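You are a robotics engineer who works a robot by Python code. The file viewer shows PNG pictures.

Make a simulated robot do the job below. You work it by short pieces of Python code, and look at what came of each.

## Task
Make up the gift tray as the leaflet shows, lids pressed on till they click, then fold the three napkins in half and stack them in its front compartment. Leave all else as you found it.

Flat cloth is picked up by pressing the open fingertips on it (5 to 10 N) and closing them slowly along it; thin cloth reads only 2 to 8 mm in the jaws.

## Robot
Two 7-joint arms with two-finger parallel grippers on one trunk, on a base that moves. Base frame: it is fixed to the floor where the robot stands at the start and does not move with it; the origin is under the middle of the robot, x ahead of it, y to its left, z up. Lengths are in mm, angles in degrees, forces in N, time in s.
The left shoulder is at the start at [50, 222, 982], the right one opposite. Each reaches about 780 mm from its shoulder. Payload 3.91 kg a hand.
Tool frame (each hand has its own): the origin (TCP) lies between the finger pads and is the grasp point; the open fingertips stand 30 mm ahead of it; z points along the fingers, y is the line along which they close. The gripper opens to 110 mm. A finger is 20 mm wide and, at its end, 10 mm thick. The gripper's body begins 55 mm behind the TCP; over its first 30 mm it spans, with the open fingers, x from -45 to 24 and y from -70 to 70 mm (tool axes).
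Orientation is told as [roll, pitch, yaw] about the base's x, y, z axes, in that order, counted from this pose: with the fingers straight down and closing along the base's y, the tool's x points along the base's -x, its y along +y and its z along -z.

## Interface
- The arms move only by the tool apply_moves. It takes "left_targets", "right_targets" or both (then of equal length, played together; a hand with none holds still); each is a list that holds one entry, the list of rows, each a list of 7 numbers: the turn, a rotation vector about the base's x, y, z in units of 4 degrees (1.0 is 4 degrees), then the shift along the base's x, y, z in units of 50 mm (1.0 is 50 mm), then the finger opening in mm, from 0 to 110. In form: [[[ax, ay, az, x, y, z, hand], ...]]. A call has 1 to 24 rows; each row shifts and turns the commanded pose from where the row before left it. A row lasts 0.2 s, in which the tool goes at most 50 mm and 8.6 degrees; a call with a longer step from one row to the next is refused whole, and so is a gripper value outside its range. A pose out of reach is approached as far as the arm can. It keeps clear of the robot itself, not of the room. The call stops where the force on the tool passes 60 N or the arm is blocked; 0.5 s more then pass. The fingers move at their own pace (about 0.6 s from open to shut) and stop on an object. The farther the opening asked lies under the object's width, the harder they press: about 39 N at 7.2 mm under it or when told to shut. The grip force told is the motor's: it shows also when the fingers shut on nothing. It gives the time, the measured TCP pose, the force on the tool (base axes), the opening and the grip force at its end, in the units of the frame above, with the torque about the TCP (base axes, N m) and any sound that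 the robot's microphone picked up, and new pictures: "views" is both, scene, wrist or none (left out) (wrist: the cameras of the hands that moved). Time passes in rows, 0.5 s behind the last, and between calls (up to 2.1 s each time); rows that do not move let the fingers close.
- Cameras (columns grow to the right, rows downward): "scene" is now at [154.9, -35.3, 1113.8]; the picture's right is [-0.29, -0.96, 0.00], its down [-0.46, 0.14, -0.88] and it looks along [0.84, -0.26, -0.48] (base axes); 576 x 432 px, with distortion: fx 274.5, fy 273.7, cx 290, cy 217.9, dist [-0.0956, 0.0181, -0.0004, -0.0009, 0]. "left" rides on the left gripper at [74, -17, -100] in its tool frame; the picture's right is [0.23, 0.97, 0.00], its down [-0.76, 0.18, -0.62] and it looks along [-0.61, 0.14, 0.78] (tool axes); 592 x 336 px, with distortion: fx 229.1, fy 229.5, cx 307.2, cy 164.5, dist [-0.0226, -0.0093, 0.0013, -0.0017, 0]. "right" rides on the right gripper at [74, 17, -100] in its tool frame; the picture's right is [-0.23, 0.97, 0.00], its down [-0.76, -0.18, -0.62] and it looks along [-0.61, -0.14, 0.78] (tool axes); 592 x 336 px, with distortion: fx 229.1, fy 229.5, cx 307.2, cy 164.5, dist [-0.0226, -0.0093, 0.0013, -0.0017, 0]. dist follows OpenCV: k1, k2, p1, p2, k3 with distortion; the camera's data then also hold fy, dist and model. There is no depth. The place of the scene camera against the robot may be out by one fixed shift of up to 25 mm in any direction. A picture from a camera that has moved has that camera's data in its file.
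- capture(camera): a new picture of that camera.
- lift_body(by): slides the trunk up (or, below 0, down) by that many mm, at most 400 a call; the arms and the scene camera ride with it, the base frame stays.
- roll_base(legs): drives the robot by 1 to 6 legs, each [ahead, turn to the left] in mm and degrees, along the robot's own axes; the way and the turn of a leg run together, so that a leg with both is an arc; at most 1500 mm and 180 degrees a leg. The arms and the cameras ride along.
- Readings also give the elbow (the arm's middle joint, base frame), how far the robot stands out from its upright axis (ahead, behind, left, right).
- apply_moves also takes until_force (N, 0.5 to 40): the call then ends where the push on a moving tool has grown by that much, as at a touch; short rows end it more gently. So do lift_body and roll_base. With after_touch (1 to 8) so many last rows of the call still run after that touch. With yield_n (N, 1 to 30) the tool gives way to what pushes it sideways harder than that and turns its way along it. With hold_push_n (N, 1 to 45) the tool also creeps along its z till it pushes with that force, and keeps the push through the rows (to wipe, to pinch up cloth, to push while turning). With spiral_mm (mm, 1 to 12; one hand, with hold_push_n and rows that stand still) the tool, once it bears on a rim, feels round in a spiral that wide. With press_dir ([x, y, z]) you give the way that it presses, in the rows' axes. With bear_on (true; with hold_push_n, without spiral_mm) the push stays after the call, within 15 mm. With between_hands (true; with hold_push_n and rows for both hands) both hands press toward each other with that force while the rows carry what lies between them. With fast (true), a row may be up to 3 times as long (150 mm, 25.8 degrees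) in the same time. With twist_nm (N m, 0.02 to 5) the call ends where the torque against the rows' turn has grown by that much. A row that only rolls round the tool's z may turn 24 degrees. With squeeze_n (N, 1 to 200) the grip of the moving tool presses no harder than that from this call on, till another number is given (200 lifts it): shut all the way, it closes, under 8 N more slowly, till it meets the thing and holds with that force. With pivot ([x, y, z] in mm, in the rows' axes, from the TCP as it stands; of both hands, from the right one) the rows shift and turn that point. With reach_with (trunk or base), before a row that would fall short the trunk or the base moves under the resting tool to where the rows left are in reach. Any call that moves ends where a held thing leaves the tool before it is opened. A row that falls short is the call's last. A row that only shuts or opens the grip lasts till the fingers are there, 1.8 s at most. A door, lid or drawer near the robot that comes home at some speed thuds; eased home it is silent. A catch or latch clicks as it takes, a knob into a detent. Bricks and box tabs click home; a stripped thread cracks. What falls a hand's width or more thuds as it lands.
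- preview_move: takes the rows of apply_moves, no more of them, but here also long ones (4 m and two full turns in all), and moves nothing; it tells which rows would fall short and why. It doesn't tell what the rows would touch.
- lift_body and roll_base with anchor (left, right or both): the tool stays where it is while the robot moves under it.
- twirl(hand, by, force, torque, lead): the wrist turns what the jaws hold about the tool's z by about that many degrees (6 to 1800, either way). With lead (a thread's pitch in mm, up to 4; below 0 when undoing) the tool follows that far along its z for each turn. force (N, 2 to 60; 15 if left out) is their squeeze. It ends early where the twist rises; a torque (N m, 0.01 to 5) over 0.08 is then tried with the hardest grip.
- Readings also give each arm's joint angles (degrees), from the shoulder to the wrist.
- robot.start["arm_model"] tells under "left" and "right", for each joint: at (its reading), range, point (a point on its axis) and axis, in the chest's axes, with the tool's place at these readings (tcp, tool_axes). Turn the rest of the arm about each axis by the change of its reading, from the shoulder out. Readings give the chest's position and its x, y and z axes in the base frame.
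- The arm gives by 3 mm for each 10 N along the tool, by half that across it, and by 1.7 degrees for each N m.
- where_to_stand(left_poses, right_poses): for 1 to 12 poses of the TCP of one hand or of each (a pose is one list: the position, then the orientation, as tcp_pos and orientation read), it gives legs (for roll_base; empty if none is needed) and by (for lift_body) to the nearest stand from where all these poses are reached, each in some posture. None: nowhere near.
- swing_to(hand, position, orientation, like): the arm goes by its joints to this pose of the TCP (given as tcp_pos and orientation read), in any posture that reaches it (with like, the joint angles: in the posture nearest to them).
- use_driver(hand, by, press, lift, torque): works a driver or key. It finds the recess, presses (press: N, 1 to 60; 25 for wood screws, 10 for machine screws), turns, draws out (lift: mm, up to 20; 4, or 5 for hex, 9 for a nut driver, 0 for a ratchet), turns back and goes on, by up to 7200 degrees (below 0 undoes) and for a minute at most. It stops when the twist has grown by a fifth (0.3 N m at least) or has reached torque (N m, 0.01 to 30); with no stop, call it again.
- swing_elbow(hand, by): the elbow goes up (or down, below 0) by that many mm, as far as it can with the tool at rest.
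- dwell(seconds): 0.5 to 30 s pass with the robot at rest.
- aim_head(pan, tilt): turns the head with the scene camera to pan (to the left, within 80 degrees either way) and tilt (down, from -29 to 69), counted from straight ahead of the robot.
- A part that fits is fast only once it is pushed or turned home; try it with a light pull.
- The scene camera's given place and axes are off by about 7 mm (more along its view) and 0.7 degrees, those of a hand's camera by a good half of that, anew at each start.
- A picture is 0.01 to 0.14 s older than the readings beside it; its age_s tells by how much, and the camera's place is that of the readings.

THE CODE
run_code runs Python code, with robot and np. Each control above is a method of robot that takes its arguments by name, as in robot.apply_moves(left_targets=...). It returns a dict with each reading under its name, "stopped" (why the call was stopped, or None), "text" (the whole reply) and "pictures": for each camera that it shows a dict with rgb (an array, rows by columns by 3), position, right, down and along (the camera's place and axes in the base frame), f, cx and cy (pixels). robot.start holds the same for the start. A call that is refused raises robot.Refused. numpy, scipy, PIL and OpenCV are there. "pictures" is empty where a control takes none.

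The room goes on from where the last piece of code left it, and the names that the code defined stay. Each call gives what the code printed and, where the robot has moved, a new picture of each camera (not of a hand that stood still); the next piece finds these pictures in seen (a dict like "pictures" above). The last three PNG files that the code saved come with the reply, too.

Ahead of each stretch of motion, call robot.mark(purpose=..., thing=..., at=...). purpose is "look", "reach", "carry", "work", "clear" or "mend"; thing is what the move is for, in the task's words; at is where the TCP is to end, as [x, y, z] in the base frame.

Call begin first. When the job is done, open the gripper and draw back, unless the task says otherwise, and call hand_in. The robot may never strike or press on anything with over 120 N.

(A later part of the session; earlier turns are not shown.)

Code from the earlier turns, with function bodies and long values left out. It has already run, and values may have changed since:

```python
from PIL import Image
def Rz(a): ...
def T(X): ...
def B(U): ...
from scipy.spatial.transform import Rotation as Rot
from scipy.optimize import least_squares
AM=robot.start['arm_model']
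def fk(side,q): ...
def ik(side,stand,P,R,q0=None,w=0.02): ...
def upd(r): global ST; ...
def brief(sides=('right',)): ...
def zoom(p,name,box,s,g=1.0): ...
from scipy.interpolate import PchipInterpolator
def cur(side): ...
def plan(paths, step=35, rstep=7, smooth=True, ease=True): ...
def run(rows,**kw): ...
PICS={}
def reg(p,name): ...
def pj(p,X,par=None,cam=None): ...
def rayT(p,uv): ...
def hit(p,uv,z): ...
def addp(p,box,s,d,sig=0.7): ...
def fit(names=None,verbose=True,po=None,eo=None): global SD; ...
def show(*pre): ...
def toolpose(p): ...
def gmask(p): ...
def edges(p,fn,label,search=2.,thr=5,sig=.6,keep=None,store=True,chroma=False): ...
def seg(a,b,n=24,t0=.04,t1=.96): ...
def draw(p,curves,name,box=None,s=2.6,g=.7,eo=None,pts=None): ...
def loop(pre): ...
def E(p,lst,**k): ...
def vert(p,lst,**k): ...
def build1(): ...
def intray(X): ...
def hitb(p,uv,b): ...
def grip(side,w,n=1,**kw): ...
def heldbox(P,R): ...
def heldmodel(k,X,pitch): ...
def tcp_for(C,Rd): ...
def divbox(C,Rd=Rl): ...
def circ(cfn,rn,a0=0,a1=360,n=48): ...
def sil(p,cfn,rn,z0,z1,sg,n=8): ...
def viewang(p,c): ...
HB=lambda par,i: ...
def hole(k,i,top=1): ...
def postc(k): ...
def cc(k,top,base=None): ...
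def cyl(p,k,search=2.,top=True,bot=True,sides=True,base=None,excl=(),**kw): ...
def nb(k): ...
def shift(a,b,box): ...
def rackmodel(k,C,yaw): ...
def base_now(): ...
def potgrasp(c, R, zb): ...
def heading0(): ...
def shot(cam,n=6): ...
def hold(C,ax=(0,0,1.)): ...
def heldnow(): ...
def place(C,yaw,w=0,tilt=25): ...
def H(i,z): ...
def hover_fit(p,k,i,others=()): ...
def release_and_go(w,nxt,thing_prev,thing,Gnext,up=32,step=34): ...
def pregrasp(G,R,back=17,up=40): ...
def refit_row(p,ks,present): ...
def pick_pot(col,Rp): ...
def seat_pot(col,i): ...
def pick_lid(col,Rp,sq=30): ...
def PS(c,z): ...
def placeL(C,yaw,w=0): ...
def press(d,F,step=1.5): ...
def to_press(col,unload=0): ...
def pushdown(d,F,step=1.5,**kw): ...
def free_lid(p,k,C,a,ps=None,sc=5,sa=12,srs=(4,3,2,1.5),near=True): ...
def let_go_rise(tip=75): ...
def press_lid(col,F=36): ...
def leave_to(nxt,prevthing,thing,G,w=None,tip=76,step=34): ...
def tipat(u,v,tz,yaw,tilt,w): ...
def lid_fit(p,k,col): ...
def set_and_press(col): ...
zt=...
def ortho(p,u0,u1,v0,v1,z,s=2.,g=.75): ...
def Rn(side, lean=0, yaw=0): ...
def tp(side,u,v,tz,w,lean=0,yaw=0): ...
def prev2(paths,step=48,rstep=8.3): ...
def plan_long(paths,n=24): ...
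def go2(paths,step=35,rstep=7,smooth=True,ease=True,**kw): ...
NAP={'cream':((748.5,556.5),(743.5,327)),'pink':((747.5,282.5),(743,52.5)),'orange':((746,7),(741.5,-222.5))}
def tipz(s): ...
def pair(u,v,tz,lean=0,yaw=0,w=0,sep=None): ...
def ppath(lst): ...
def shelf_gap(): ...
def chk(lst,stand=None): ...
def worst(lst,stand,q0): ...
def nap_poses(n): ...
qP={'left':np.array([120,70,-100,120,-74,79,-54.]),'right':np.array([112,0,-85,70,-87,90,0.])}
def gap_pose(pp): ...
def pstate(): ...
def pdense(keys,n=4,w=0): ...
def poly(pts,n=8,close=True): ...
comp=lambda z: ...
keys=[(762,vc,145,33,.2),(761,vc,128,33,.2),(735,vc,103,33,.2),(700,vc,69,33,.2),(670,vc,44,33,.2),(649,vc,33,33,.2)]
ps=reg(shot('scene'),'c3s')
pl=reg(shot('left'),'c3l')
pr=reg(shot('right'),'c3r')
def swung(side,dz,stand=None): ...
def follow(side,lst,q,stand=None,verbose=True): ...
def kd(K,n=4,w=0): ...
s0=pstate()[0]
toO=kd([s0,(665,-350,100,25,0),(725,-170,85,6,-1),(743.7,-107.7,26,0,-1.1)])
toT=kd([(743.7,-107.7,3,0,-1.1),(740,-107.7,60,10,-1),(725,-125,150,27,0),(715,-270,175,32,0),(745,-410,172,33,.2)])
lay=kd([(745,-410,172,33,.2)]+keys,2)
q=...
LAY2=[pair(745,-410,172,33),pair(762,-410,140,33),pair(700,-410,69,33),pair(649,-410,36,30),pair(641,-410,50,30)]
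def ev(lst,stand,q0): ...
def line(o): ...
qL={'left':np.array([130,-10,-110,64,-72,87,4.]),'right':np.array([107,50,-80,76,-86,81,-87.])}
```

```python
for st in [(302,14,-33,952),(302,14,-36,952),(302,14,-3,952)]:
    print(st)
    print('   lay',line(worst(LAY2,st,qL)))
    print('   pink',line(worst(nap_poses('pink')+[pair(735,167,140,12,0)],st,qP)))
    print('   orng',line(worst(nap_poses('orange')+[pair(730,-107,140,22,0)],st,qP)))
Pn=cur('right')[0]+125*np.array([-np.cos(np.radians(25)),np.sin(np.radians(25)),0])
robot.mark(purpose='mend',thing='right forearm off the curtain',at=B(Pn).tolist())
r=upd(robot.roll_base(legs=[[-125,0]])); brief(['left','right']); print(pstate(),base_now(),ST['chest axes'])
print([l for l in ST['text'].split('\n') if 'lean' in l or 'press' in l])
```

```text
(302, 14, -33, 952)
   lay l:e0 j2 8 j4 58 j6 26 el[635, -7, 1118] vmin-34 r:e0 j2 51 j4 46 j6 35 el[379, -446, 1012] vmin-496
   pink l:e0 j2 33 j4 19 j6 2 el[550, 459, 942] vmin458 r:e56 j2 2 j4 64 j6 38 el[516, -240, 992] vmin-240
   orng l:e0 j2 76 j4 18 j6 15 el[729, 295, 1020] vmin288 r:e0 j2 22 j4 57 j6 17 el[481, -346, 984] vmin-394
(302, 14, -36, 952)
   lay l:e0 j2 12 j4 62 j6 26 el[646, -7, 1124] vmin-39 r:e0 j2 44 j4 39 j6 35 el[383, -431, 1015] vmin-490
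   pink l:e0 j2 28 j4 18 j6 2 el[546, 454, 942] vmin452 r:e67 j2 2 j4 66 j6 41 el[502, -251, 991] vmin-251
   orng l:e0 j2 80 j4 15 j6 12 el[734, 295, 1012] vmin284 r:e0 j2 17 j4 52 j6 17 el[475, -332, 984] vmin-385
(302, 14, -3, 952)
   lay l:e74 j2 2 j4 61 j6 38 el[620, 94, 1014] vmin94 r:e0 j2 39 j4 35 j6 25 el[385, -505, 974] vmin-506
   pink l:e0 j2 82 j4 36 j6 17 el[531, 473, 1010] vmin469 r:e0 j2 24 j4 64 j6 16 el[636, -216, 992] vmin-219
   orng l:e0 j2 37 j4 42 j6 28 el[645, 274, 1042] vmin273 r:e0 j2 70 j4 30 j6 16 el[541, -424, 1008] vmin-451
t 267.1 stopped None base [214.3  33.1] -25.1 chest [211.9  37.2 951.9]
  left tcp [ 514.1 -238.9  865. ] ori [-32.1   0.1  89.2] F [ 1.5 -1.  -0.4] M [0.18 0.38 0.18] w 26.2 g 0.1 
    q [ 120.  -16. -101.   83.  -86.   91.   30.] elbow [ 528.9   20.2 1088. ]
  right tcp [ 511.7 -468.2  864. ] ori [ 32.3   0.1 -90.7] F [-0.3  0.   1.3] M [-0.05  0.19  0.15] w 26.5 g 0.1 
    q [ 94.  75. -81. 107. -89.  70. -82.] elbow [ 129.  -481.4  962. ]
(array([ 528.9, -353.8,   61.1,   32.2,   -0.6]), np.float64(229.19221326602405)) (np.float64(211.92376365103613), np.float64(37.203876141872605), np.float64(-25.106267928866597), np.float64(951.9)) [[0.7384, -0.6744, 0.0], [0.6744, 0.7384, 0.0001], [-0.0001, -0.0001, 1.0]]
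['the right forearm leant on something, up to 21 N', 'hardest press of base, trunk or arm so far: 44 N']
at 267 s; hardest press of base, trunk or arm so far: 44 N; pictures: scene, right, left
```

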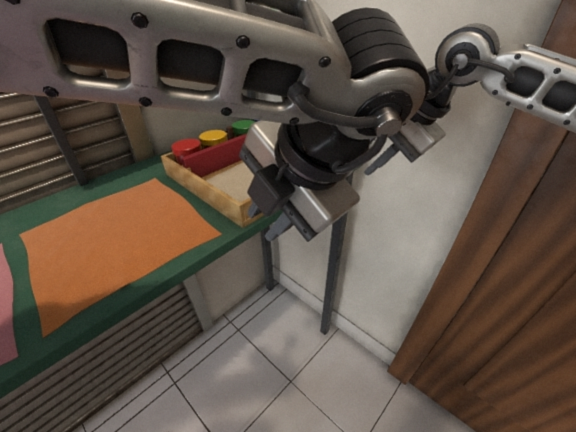

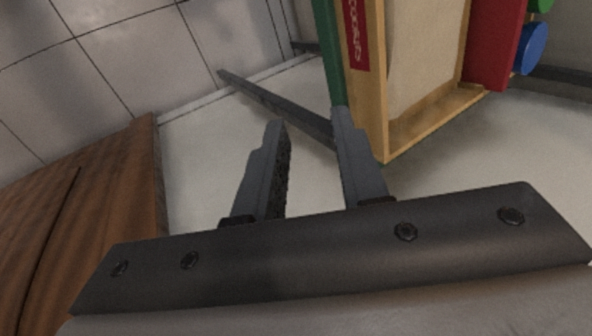

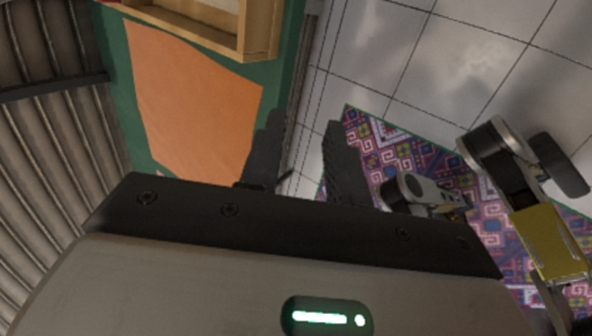

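```python
K=[(560,-230,85,21,-10),(680,10,75,0,-23)]
L=pdense(K,4,w=40); 
print([min(gap_pose(x).values()) for x in L])
for s in('left','right'): follow(s,L,np.array(ST[s+'_joint angles'],float))
rows,tr=plan(ppath(L),40,7); print(len(rows['left']))
txt=robot.preview_move(left_targets=[rows['left']],right_targets=[rows['right']])['text']; print(txt)
if 'every row' in txt:
    robot.mark(purpose='reach',thing='pink napkin',at=B([743,52.5,zt+36]).tolist())
    r=run(rows,views='both'); brief(['left','right']); print(pstate(),shelf_gap())
```

```text
[243, 208, 183, 165, 151, 155, 130, 95]
  left err 0 margins [ 49  19  48  29  79  16 126] elbow vmin [ 566.   73. 1100.] umax [ 621.  239. 1078.] first [ 566.   73. 1100.] last [ 598.  370. 1021.]
  right err 0 margins [ 65  24  62  30  72  16 105] elbow vmin [ 157. -483.  972.] umax [ 431. -294. 1025.] first [ 157. -483.  972.] last [ 431. -294. 1025.]
12
every row is in reach
t 270.6 stopped None base [213.9  33.3] -25.1 chest [211.5  37.4 952.4]
  left tcp [723.9 115.9 883. ] ori [ 0.  -0.1 67. ] F [-1.2  1.5  0.4] M [-0.09  0.17 -0.02] w 40.1 g 0.1 
    q [113.  58. -98. 101. -76. 100. -45.] elbow [ 599.1  369.9 1018. ]
  right tcp [635.4 -95.9 883.1] ori [   0.2    0.  -113.1] F [-0.4 -1.6  1.2] M [ 0.18 -0.11  0.06] w 39.4 g 0.1 
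    q [103.   1. -84.  73. -79.  99. -19.] elbow [ 431.  -294.1 1022. ]
(array([679.7,  10. ,  75. ,   0.1, -22.7]), np.float64(229.61157196673588)) {'left': 188, 'right': 96}
at 271 s; hardest press of base, trunk or arm so far: 44 N; pictures: scene, right, left
```

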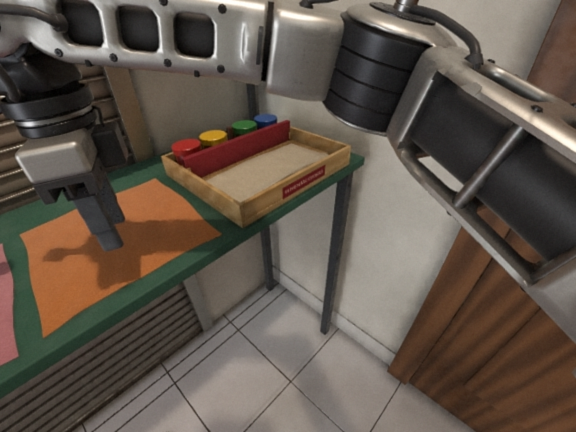

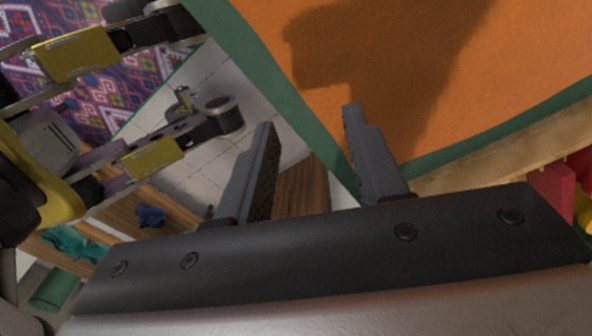

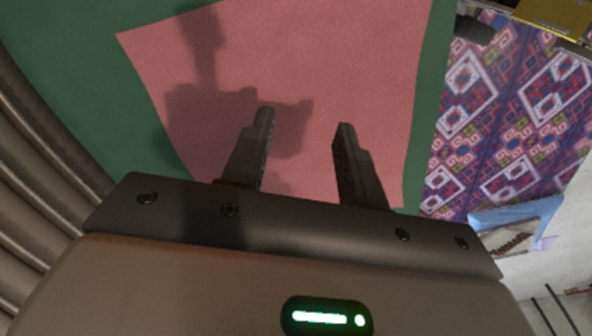

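```python
ps=reg(shot('scene'),'c4s')
zoom(ps,'a.png',(155,100,365,235),5,.75)
ortho(ps,590,880,-580,-230,zt+16,2.6,.75).save('b.png')
draw(ps,[comp(43.4)],'c.png',(155,100,365,235),5,.75,eo=[])
```

```text
at 271 s; hardest press of base, trunk or arm so far: 44 N; pictures: a.png, b.png, c.png
```

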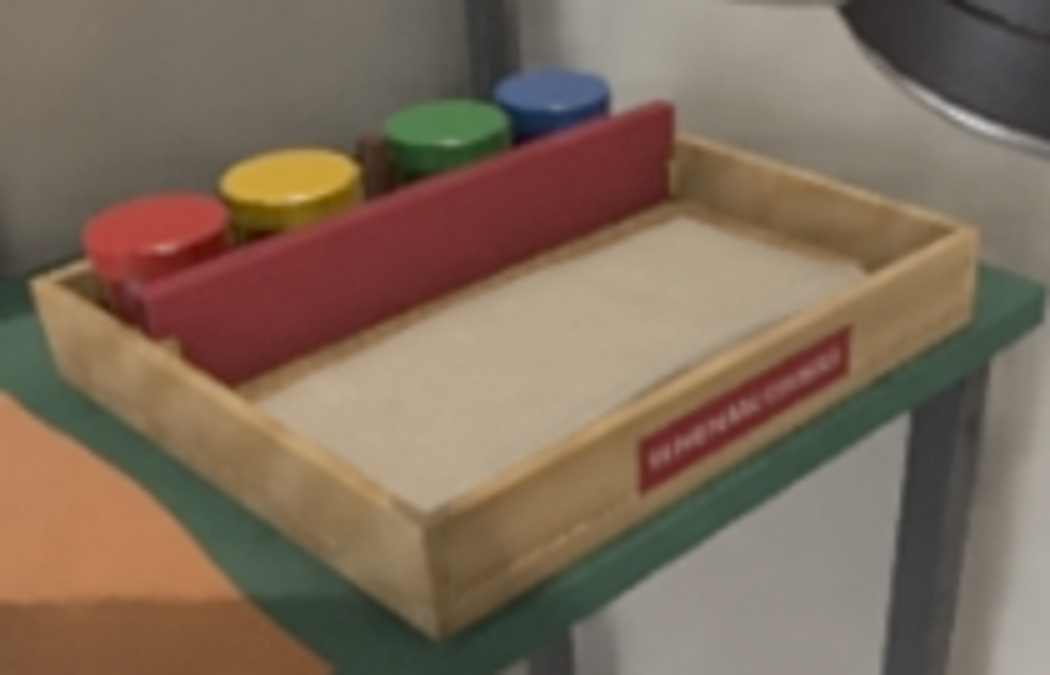

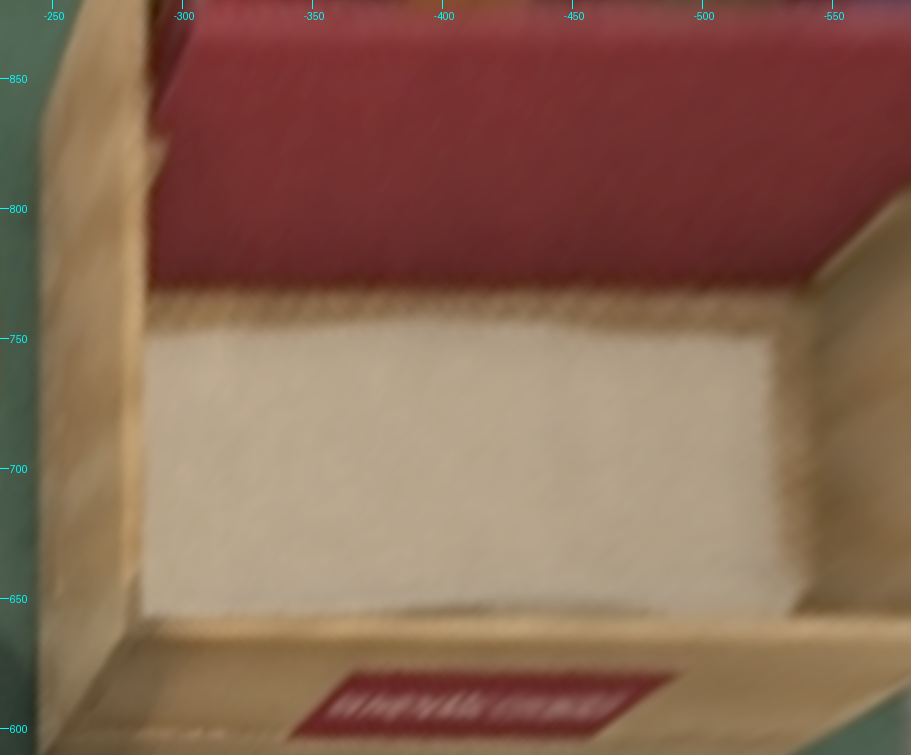

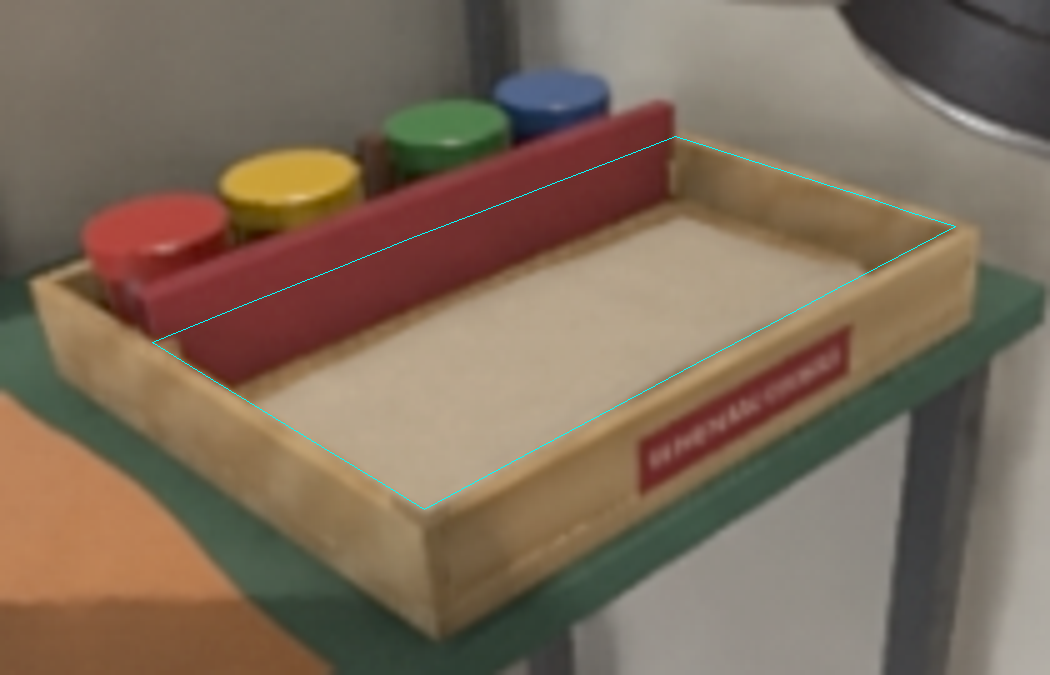

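```python
pl=PICS['c3l']; pr=PICS['c3r']
a=ortho(pl,600,800,-400,-250,zt+16,3.4,.6); b=ortho(pr,600,800,-565,-415,zt+16,3.4,.6)
im=Image.new('RGB',(a.width+b.width+6,a.height)); im.paste(a,(0,0)); im.paste(b,(a.width+6,0)); im.save('a.png')
zoom(pr,'b.png',(200,0,420,160),5,.6); zoom(pl,'c.png',(190,0,410,160),5,.6)
```

```text
at 271 s; hardest press of base, trunk or arm so far: 44 N; pictures: a.png, b.png, c.png
```

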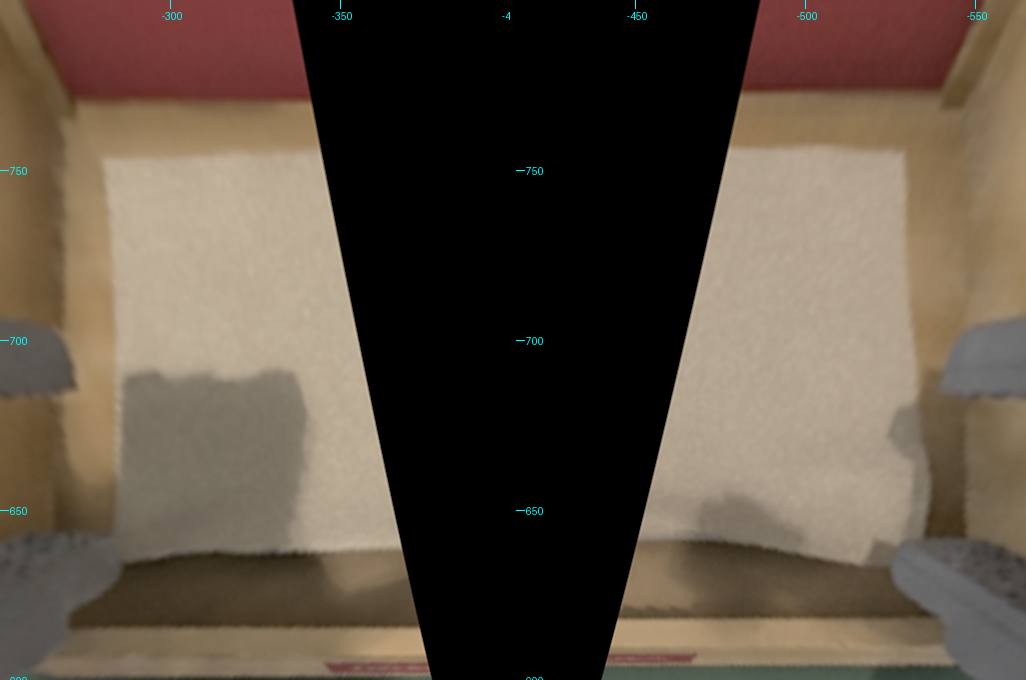

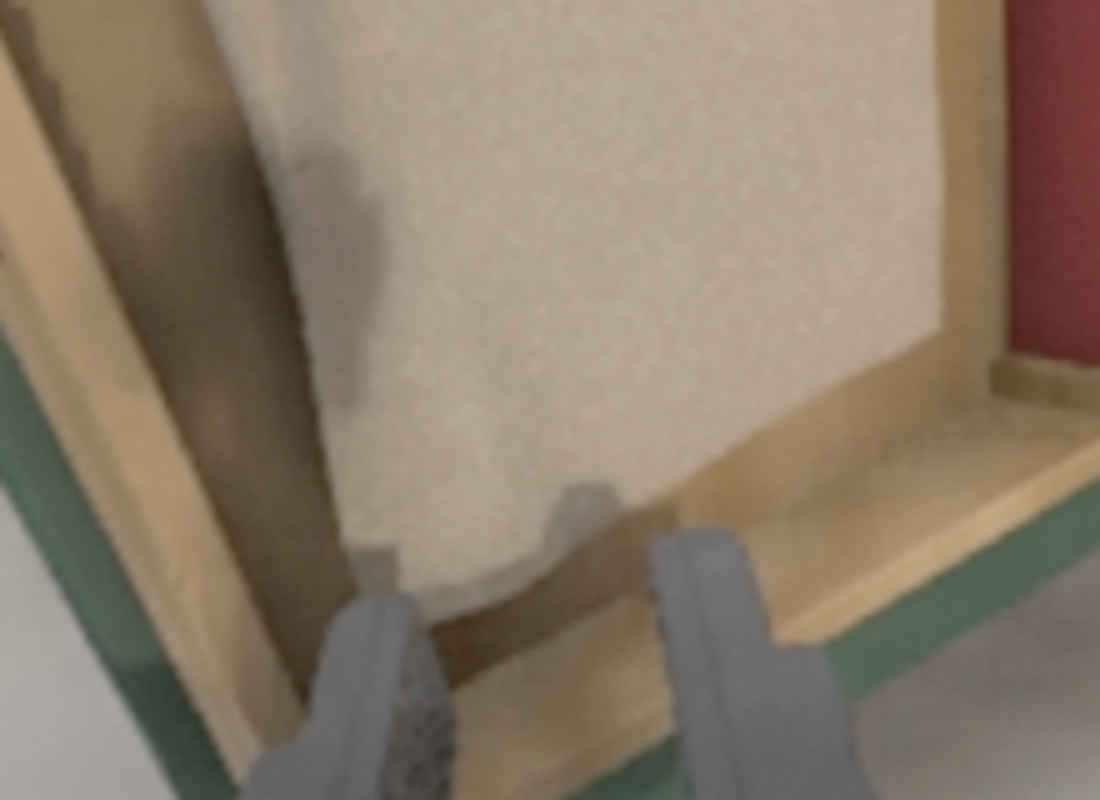

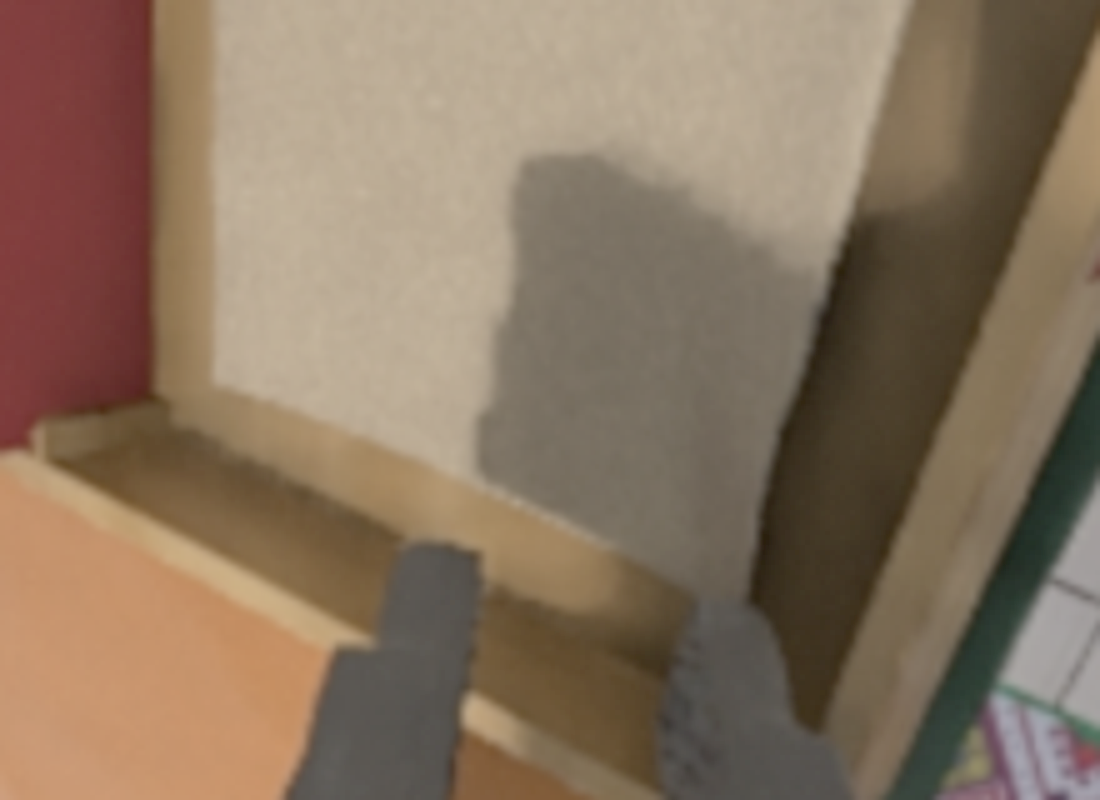

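```python
robot.mark(purpose='reach',thing='pink napkin',at=B([743,52.5,zt+36]).tolist())
upd(robot.aim_head(pan=3,tilt=38))
r=upd(robot.roll_base(legs=[[95,22]])); brief(['left','right']); print(pstate(),base_now(),shelf_gap())
ps=reg(shot('scene'),'p0s'); pl=reg(shot('left'),'p0l'); pr=reg(shot('right'),'p0r')
ortho(ps,590,900,10,330,zt+2,3.,.75).save('a.png')
a=ortho(pl,590,900,160,330,zt+2,3.,.6); b=ortho(pr,590,900,10,180,zt+2,3.,.6)
im=Image.new('RGB',(a.width+b.width+6,a.height)); im.paste(a,(0,0)); im.paste(b,(a.width+6,0)); im.save('b.png')
```

```text
t 273.6 stopped None base [300.8  14.8] -2.8 chest [304.1  14.  952. ]
  left tcp [748.4 280.9 883. ] ori [ 0.  -0.1 89.3] F [0.  0.5 0.3] M [-0.13  0.23  0.  ] w 40.1 g 0.0 
    q [115.  58. -99. 101. -75.  99. -45.] elbow [ 535.9  468.6 1021. ]
  right tcp [746.6  51.3 883. ] ori [  0.1  -0.1 -90.8] F [ 0.7 -1.2  1.2] M [0.21 0.1  0.03] w 39.4 g 0.0 
    q [103.   1. -84.  73. -79.  99. -19.] elbow [ 632.9 -209.3 1022. ]
(array([747.5, 166.1,  75. ,   0. ,  -0.4]), np.float64(229.63926236645625)) (np.float64(304.1046582449712), np.float64(13.964842774242307), np.float64(-2.8328965087237528), np.float64(952.0)) {'left': 348, 'right': 56}
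at 274 s; hardest press of base, trunk or arm so far: 44 N; pictures: scene, right, left, a.png, b.png
```

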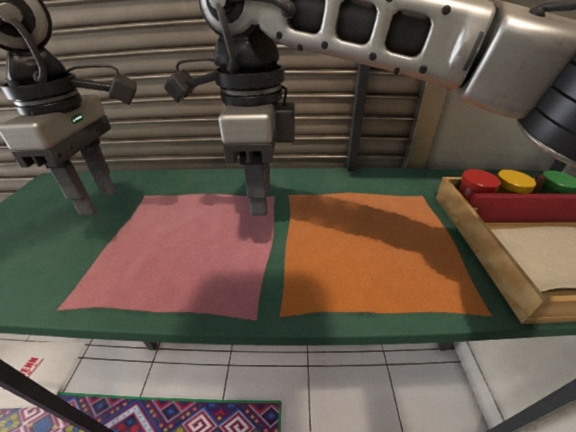

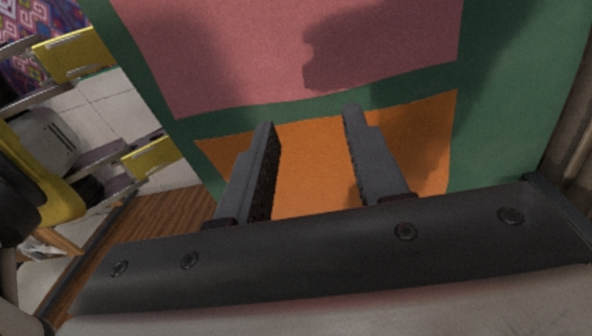

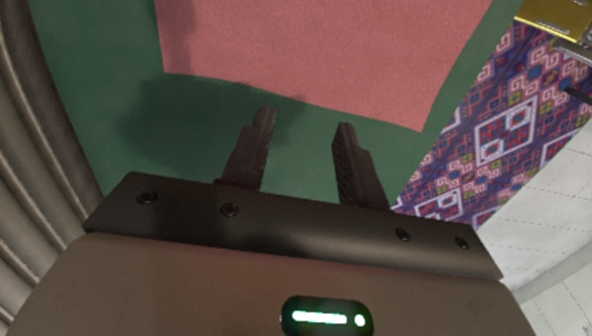

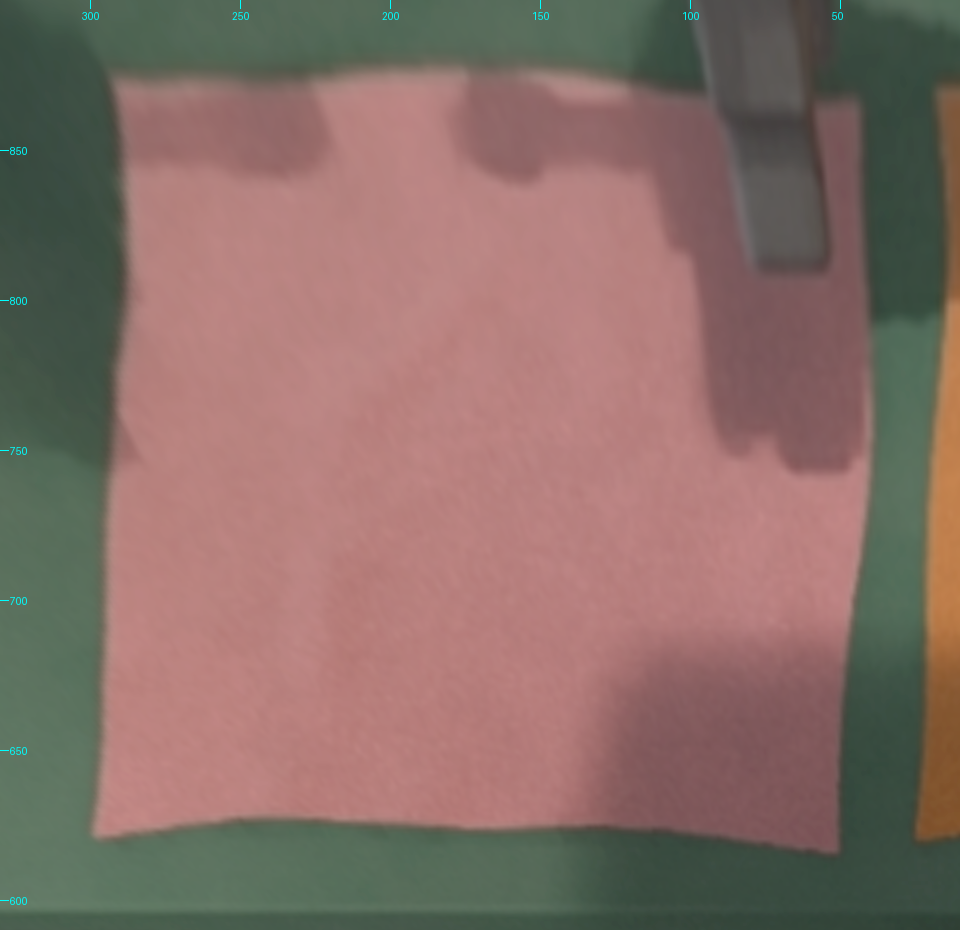

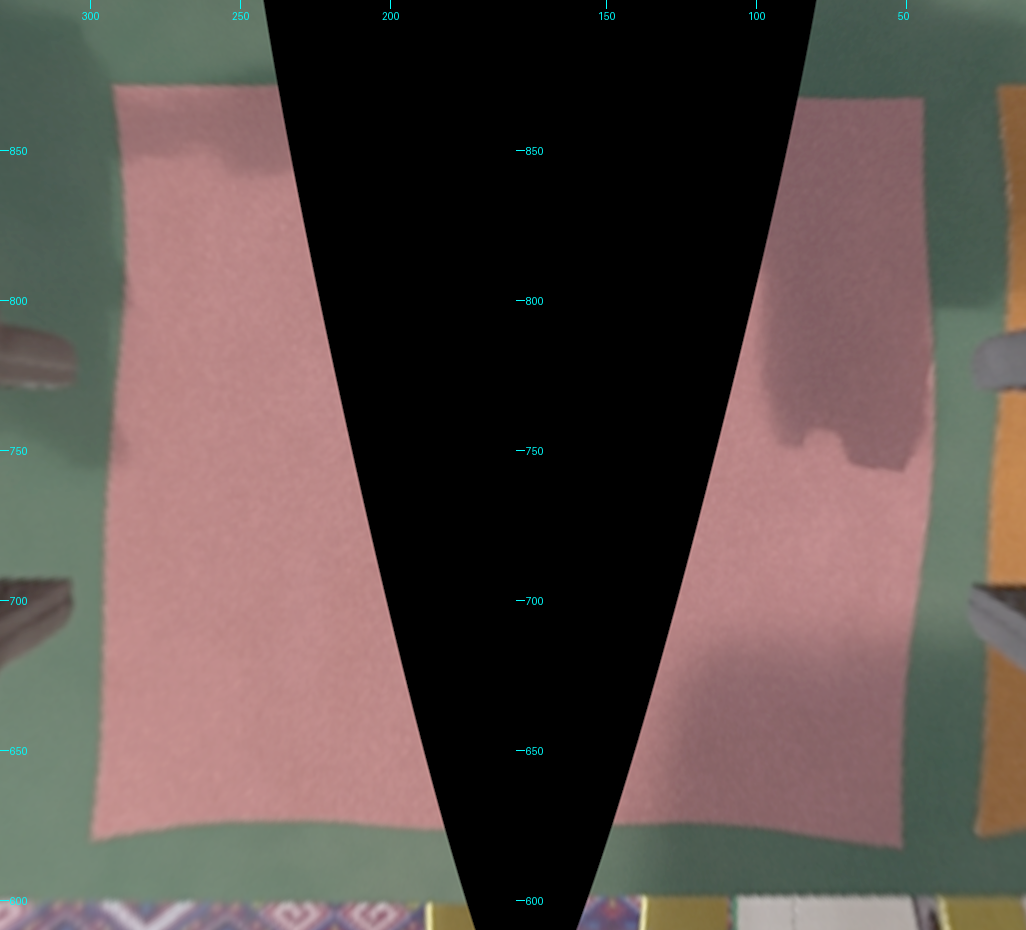

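```python
NAP['pink']=((746.3,282.5),(742.6,52.5))
def pinch(n):
    (ul,vl),(ur,vr)=NAP[n]
    path={'left':[tp('left',ul,vl,30,40,0,-1),tp('left',ul,vl,6,40,0,-1)],'right':[tp('right',ur,vr,30,40,0,-1),tp('right',ur,vr,6,40,0,-1)]}
    robot.mark(purpose='reach',thing=n+' napkin',at=B(path['right'][-1][0]).tolist())
    r=go2(path,step=20); print(tipz('left'),tipz('right'),r['stopped'])
    if r['stopped']: return r
    robot.mark(purpose='work',thing=n+' napkin',at=B(path['right'][-1][0]).tolist())
    rows=[[0,0,0,0,0,0,w] for w in (40,40,40,36,32,28,24,20,16,12,8,4,0,0)]
    r=run({'left':rows,'right':rows},hold_push_n=7,squeeze_n=200,views='both'); brief(['left','right']); print(tipz('left'),tipz('right'),pstate()); return r
r=pinch('pink')
```

```text
[746.6 282.9   5.6] [741.9  53.2   5.8] None
t 280.6 stopped None base [301.1  14.8] -2.8 chest [303.7  13.7 952.1]
  left tcp [745.9 282.2 811.2] ori [-0.4 -0.1 89.2] F [2.6 1.1 6.5] M [-0.07  0.53  0.19] w 1.7 g 39.0 
    q [ 106.   61. -101.  106.  -82.   91.  -44.] elbow [532.3 476.9 993. ]
  right tcp [741.4  53.2 811.5] ori [  0.2   0.1 -90.8] F [-1.2 -1.4  6.5] M [0.13 0.05 0.04] w 1.7 g 38.6 
    q [ 96.   2. -89.  78. -84.  92. -16.] elbow [ 639.4 -216.7  986. ]
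  >> left_mean force: [1.32, -0.41, 6.08]
  >> right_mean force: [-0.73, -1.05, 6.24]
[746.1 282.2   3.2] [741.5  53.2   3.5] (array([743.8, 167.7,   3.3,   0.3,  -1.2]), np.float64(229.04458955819018))
at 281 s; hardest press of base, trunk or arm so far: 44 N; pictures: scene, right, left
```

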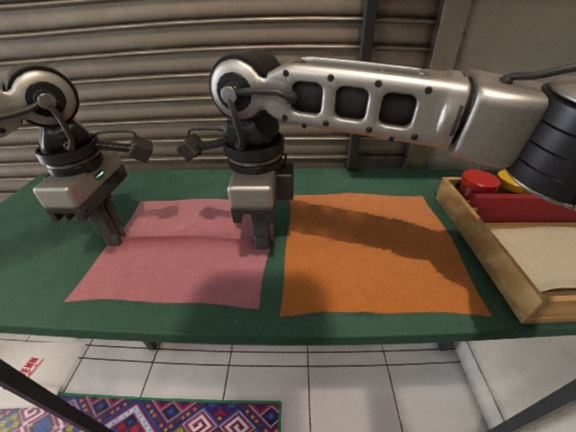

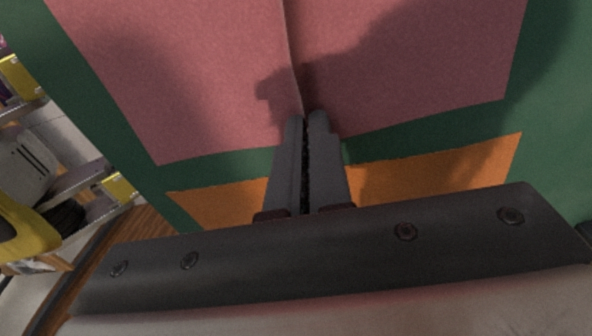

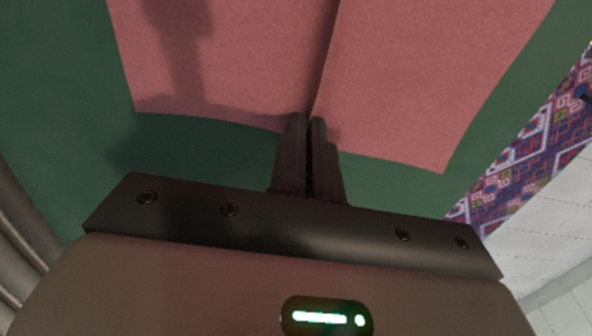

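```python
s0,SEP=pstate(); print(s0,SEP)
L=pdense([(s0[0],s0[1],60,4,s0[4]),(s0[0]-3,s0[1],110,13,s0[4]),(s0[0]-8,s0[1],146,22,s0[4])],2)
for s in('left','right'): follow(s,L,np.array(ST[s+'_joint angles'],float))
rows,tr=plan(ppath(L),16,5); print(len(rows['left']))
txt=robot.preview_move(left_targets=[rows['left']],right_targets=[rows['right']])['text']; print(txt)
if 'every row' in txt:
    robot.mark(purpose='work',thing='pink napkin',at=B(L[-1]['right'][0]).tolist())
    r=run(rows,views='both'); brief(['left','right']); print(pstate(),shelf_gap())
```

```text
[743.8 167.7   3.3   0.3  -1.2] 229.04458955819018
  left err 0 margins [ 48  79  47  28  81  18 127] elbow vmin [ 529.  477. 1001.] umax [ 529.  477. 1001.] first [ 529.  477. 1001.] last [ 489.  495. 1022.]
  right err 0 margins [ 56  25  60  54  76  18 157] elbow vmin [ 614. -227. 1076.] umax [ 637. -217. 1000.] first [ 637. -217. 1000.] last [ 614. -227. 1076.]
10
every row is in reach
t 283.2 stopped None base [301.1  14.8] -2.8 chest [304.4  14.  952. ]
  left tcp [727.3 282.8 947.6] ori [-21.5   0.   88.7] F [ 1.1 -0.9 -1.7] M [0.08 0.34 0.01] w 1.7 g 39.2 
    q [122.  68. -91. 116. -83.  96. -40.] elbow [ 489.9  495.1 1021. ]
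  right tcp [722.7  53.5 948.5] ori [ 21.8   0.1 -91.2] F [-0.1 -1.2 -0.3] M [0.18 0.05 0.09] w 1.7 g 39.2 
    q [114.   4. -82.  90. -88.  97.  -6.] elbow [ 615.4 -227.3 1074. ]
(array([736.1, 167.9, 142.1,  21.7,  -1.1]), np.float64(229.23112117331226)) {'left': 354, 'right': 82}
at 283 s; hardest press of base, trunk or arm so far: 44 N; pictures: scene, right, left
```

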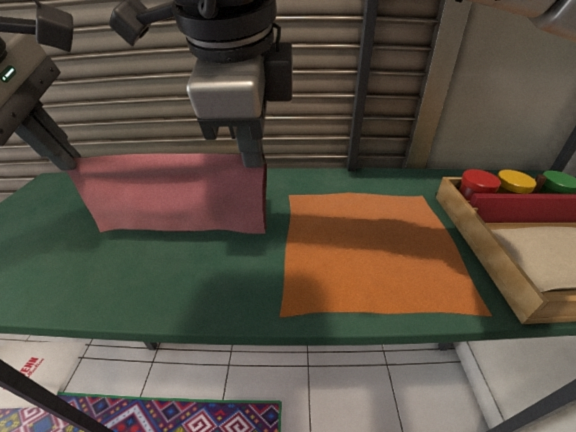

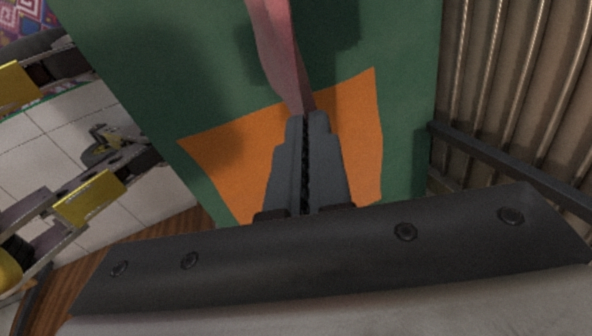

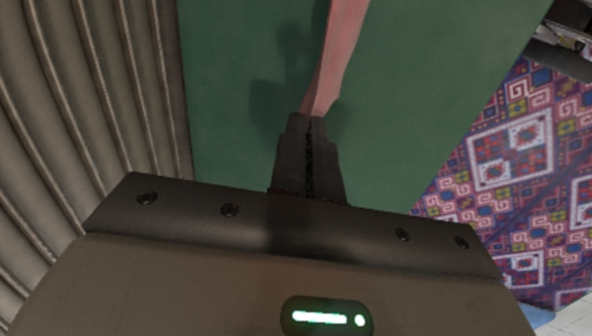

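```python
robot.mark(purpose='carry',thing='pink napkin',at=B([729,-521,zt+198]).tolist())
r=upd(robot.roll_base(legs=[[0,-32]])); print(pstate(),base_now(),shelf_gap())
L=pdense([(722,-150,168,28,-18),(708,-275,177,32,-6),(745,-408,174,33,0.2)])
print([min(gap_pose(x).values()) for x in L])
keys2=[(762,-408,148,33,.2),(761,-408,131,33,.2),(735,-408,106,33,.2),(700,-408,72,33,.2),(670,-408,47,33,.2),(649,-408,36,33,.2),(641,-408,50,33,.2),(640,-402,72,32,-1)]
lay=kd([(745,-408,174,33,.2)]+keys2,2)
for s in('left','right'):
    q,_=follow(s,L,np.array(ST[s+'_joint angles'],float)); follow(s,lay,q)
rows,tr=plan(ppath(L),30,7); print(len(rows['left']))
txt=robot.preview_move(left_targets=[rows['left']],right_targets=[rows['right']])['text']; print(txt)
if 'every row' in txt and min(min(gap_pose(x).values()) for x in L)>25 and not r['stopped']:
    r=run(rows,views='both'); brief(['left','right']); print(pstate(),shelf_gap())
    ps=reg(shot('scene'),'p1s'); pl=reg(shot('left'),'p1l'); pr=reg(shot('right'),'p1r')
    rect=poly([[745,-283,zt+174],[745,-283,zt+61],[745,-533,zt+61],[745,-533,zt+174]],close=False)
    c=pj(ps,[720,-406,zt+80])[0].astype(int)
    draw(ps,[rect,comp(43.4)],'a.png',(c[0]-130,c[1]-115,c[0]+130,c[1]+125),4,.7,eo=[])
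    draw(pl,[rect,comp(43.4)],'b.png',(230,0,500,190),4,.6,eo=[])
    draw(pr,[rect,comp(43.4)],'c.png',(110,0,380,190),4,.6,eo=[])
```

```text
(array([752.5, -83.3, 141.7,  21.6, -32.9]), np.float64(229.35147191632674)) (np.float64(304.391086484822), np.float64(14.054055236465636), np.float64(-34.73456527238177), np.float64(952.0)) {'left': 98, 'right': 64}
[63, 61, 44, 37, 45, 49, 52, 57, 58, 54, 48, 37]
  left err 0 margins [ 43  19  48  22  73  13 146] elbow vmin [ 660.  -10. 1101.] umax [ 731.  226. 1088.] first [ 721.  310. 1035.] last [ 660.  -10. 1101.]
  left err 0 margins [ 51  13  44  61  70  16 139] elbow vmin [ 655.  -43. 1057.] umax [ 676.   -8. 1079.] first [ 666.   -8. 1095.] last [ 659.  -32. 1071.]
  right err 0 margins [57 33 65 45 72 20 70] elbow vmin [ 329. -466. 1021.] umax [ 422. -380. 1072.] first [ 422. -380. 1072.] last [ 372. -443. 1023.]
  right err 0 margins [67 47 69 42 73 35 68] elbow vmin [ 241. -495.  956.] umax [ 385. -437. 1013.] first [ 383. -437. 1019.] last [ 243. -494.  963.]
14
every row is in reach
t 289.3 stopped None base [302.2  14.5] -34.8 chest [304.4  14.  951.8]
  left tcp [ 728.2 -293.8  976.9] ori [-33.   -0.3  90.2] F [ 3.1 -2.2 -0.3] M [0.55 0.42 0.35] w 2.0 g 38.8 
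    q [ 122.   -4. -101.   63.  -89.   99.    6.] elbow [ 656.4   -9.2 1105. ]
  right tcp [ 728.5 -523.   977.4] ori [ 33.   0. -90.] F [-0.3  1.7  1.2] M [-0.11  0.26 -0.07] w 1.7 g 39.0 
    q [ 104.   26.  -75.   47.  -88.   82. -102.] elbow [ 372.7 -443.2 1022. ]
(array([ 744.7, -408.3,  174. ,   33. ,    0.1]), np.float64(229.37836433898843)) {'left': 38, 'right': 38}
at 290 s; hardest press of base, trunk or arm so far: 44 N; pictures: scene, right, left, a.png, b.png, c.png
```

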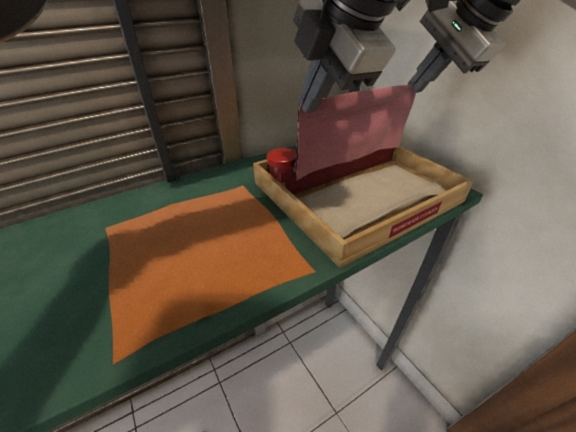

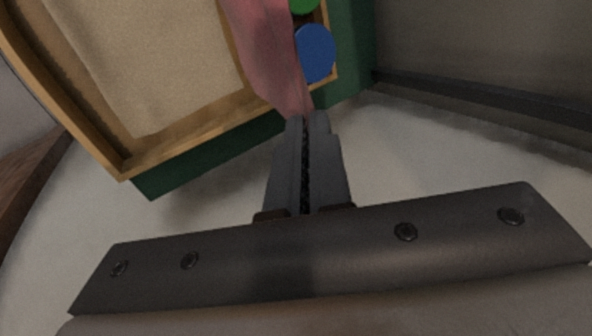

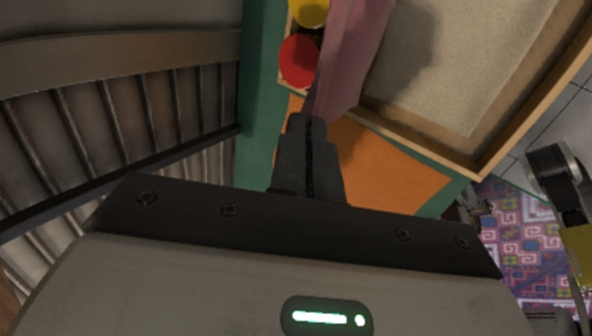

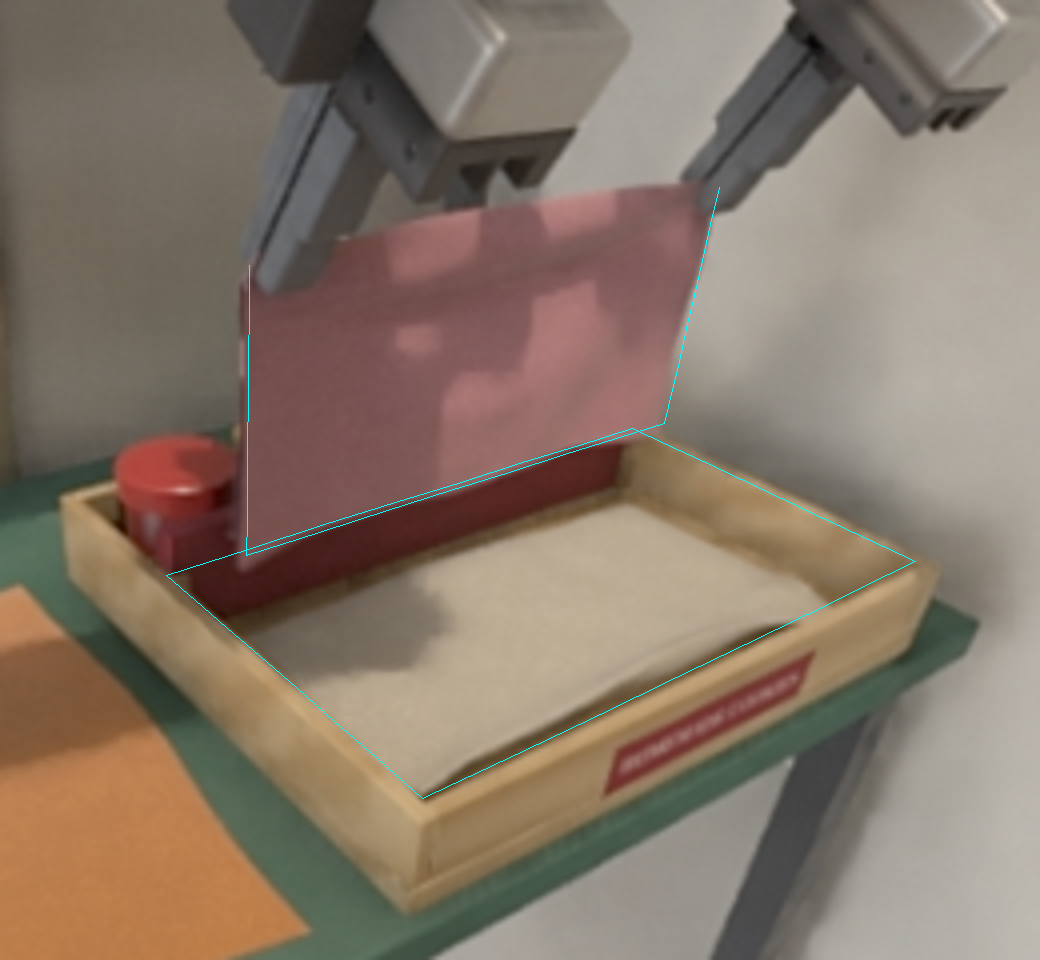

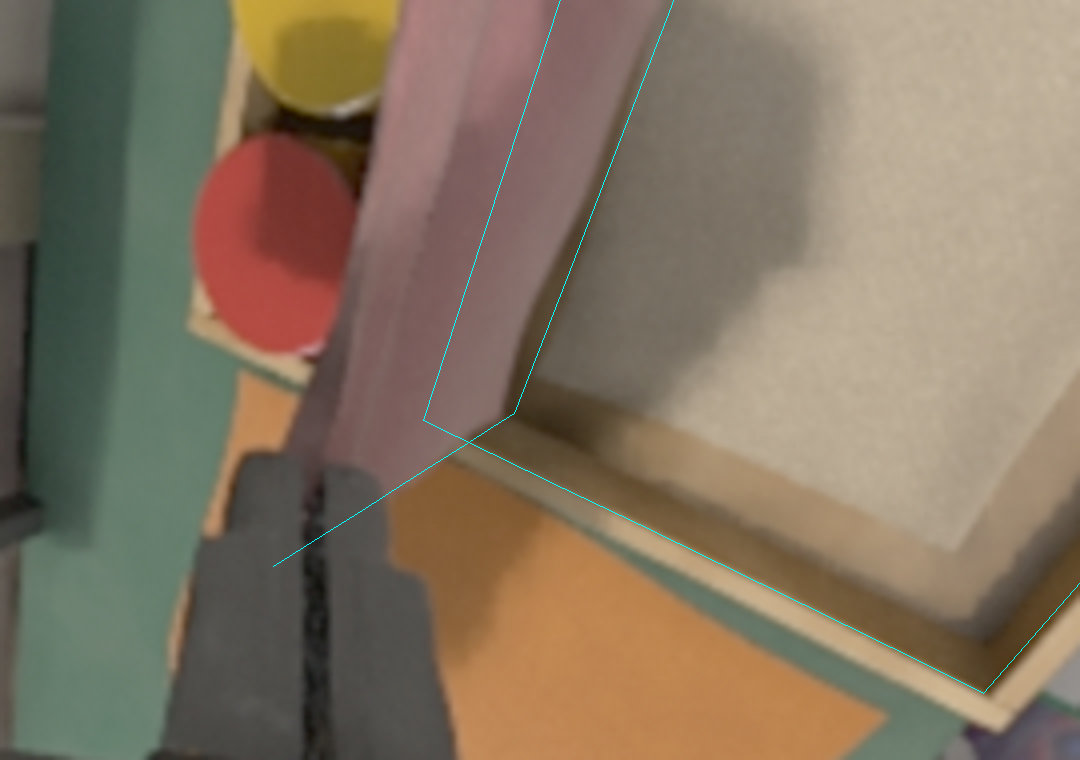

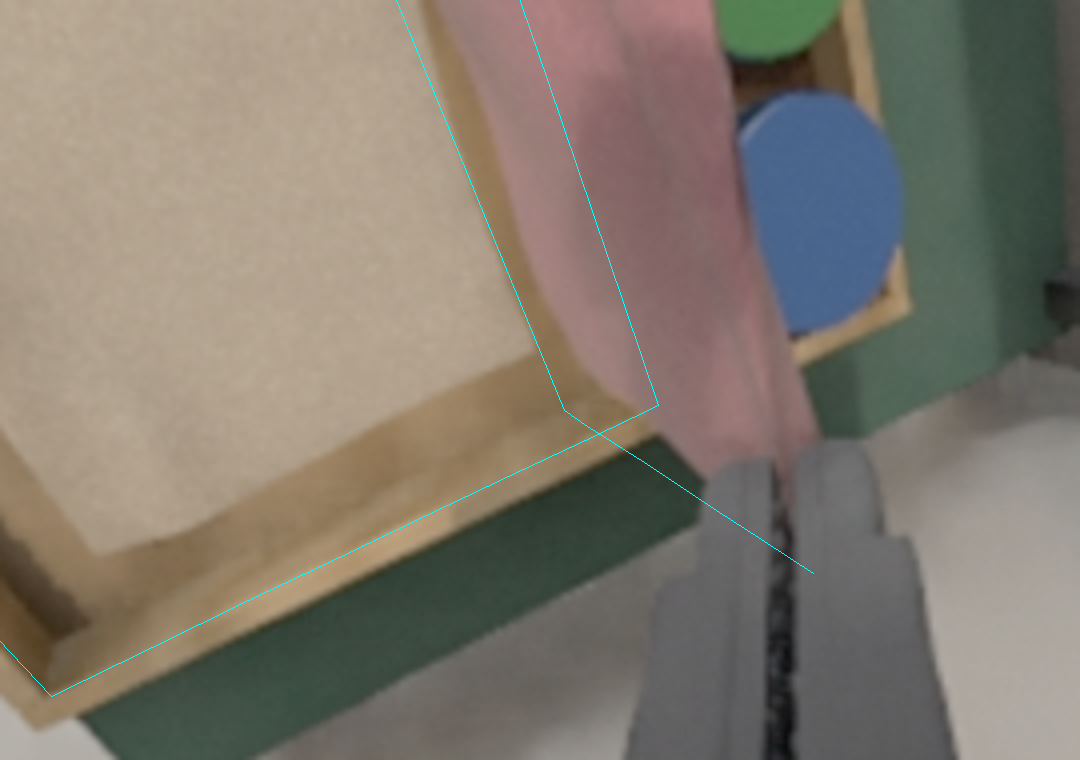

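```python
vc=-409
keys=[(754,vc,149,33,.2),(754,vc,131,33,.2),(732,vc,107,33,.2),(699,vc,73,33,.2),(670,vc,48,33,.2),(649,vc,37,33,.2)]
L=pdense(keys,2); print([min(gap_pose(x).values()) for x in L])
rows,tr=plan(ppath(L),14,7); print(len(rows['left']))
txt=robot.preview_move(left_targets=[rows['left']],right_targets=[rows['right']])['text']; print(txt)
def both_ortho(tag,z):
    pl=reg(shot('left'),tag+'l'); pr=reg(shot('right'),tag+'r')
    a=ortho(pl,600,800,-400,-250,zt+z,3.4,.6); b=ortho(pr,600,800,-565,-415,zt+z,3.4,.6)
    im=Image.new('RGB',(a.width+b.width+6,a.height)); im.paste(a,(0,0)); im.paste(b,(a.width+6,0)); im.save('a.png'); return pl,pr
if 'every row' in txt:
    robot.mark(purpose='carry',thing='pink napkin',at=B(L[-1]['right'][0]).tolist())
    r=run(rows,views='both'); brief(['left','right']); print(pstate(),shelf_gap(),[l for l in ST['text'].split('\n') if 'lean' in l])
    pl,pr=both_ortho('p2',18); zoom(pl,'b.png',(150,0,420,190),4,.6); zoom(pr,'c.png',(200,0,470,190),4,.6)
```

```text
[39, 49, 63, 77, 93, 109, 124, 139, 155, 170, 184, 199]
15
every row is in reach
t 294.3 stopped None base [302.2  14.5] -34.8 chest [304.4  14.  951.8]
  left tcp [ 632.  -293.9  840.1] ori [-33.1   0.3  90.1] F [ 2.3 -1.6 -0.9] M [0.42 0.17 0.06] w 2.0 g 39.1 
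    q [ 113.   -9. -105.   82.  -93.   94.   33.] elbow [ 654.9  -41.1 1060. ]
  right tcp [ 633.6 -523.   840. ] ori [ 33.    0.1 -89.5] F [ 0.8 -1.3  1.7] M [0.34 0.41 0.12] w 1.7 g 39.7 
    q [ 87.  53. -76.  86. -91.  68. -93.] elbow [ 248.  -493.6  945. ]
(array([ 649.2, -408.4,   36.9,   33. ,    0.4]), np.float64(228.90022483506525)) {'left': 65, 'right': 199} []
at 294 s; hardest press of base, trunk or arm so far: 44 N; pictures: scene, right, left, a.png, b.png, c.png
```

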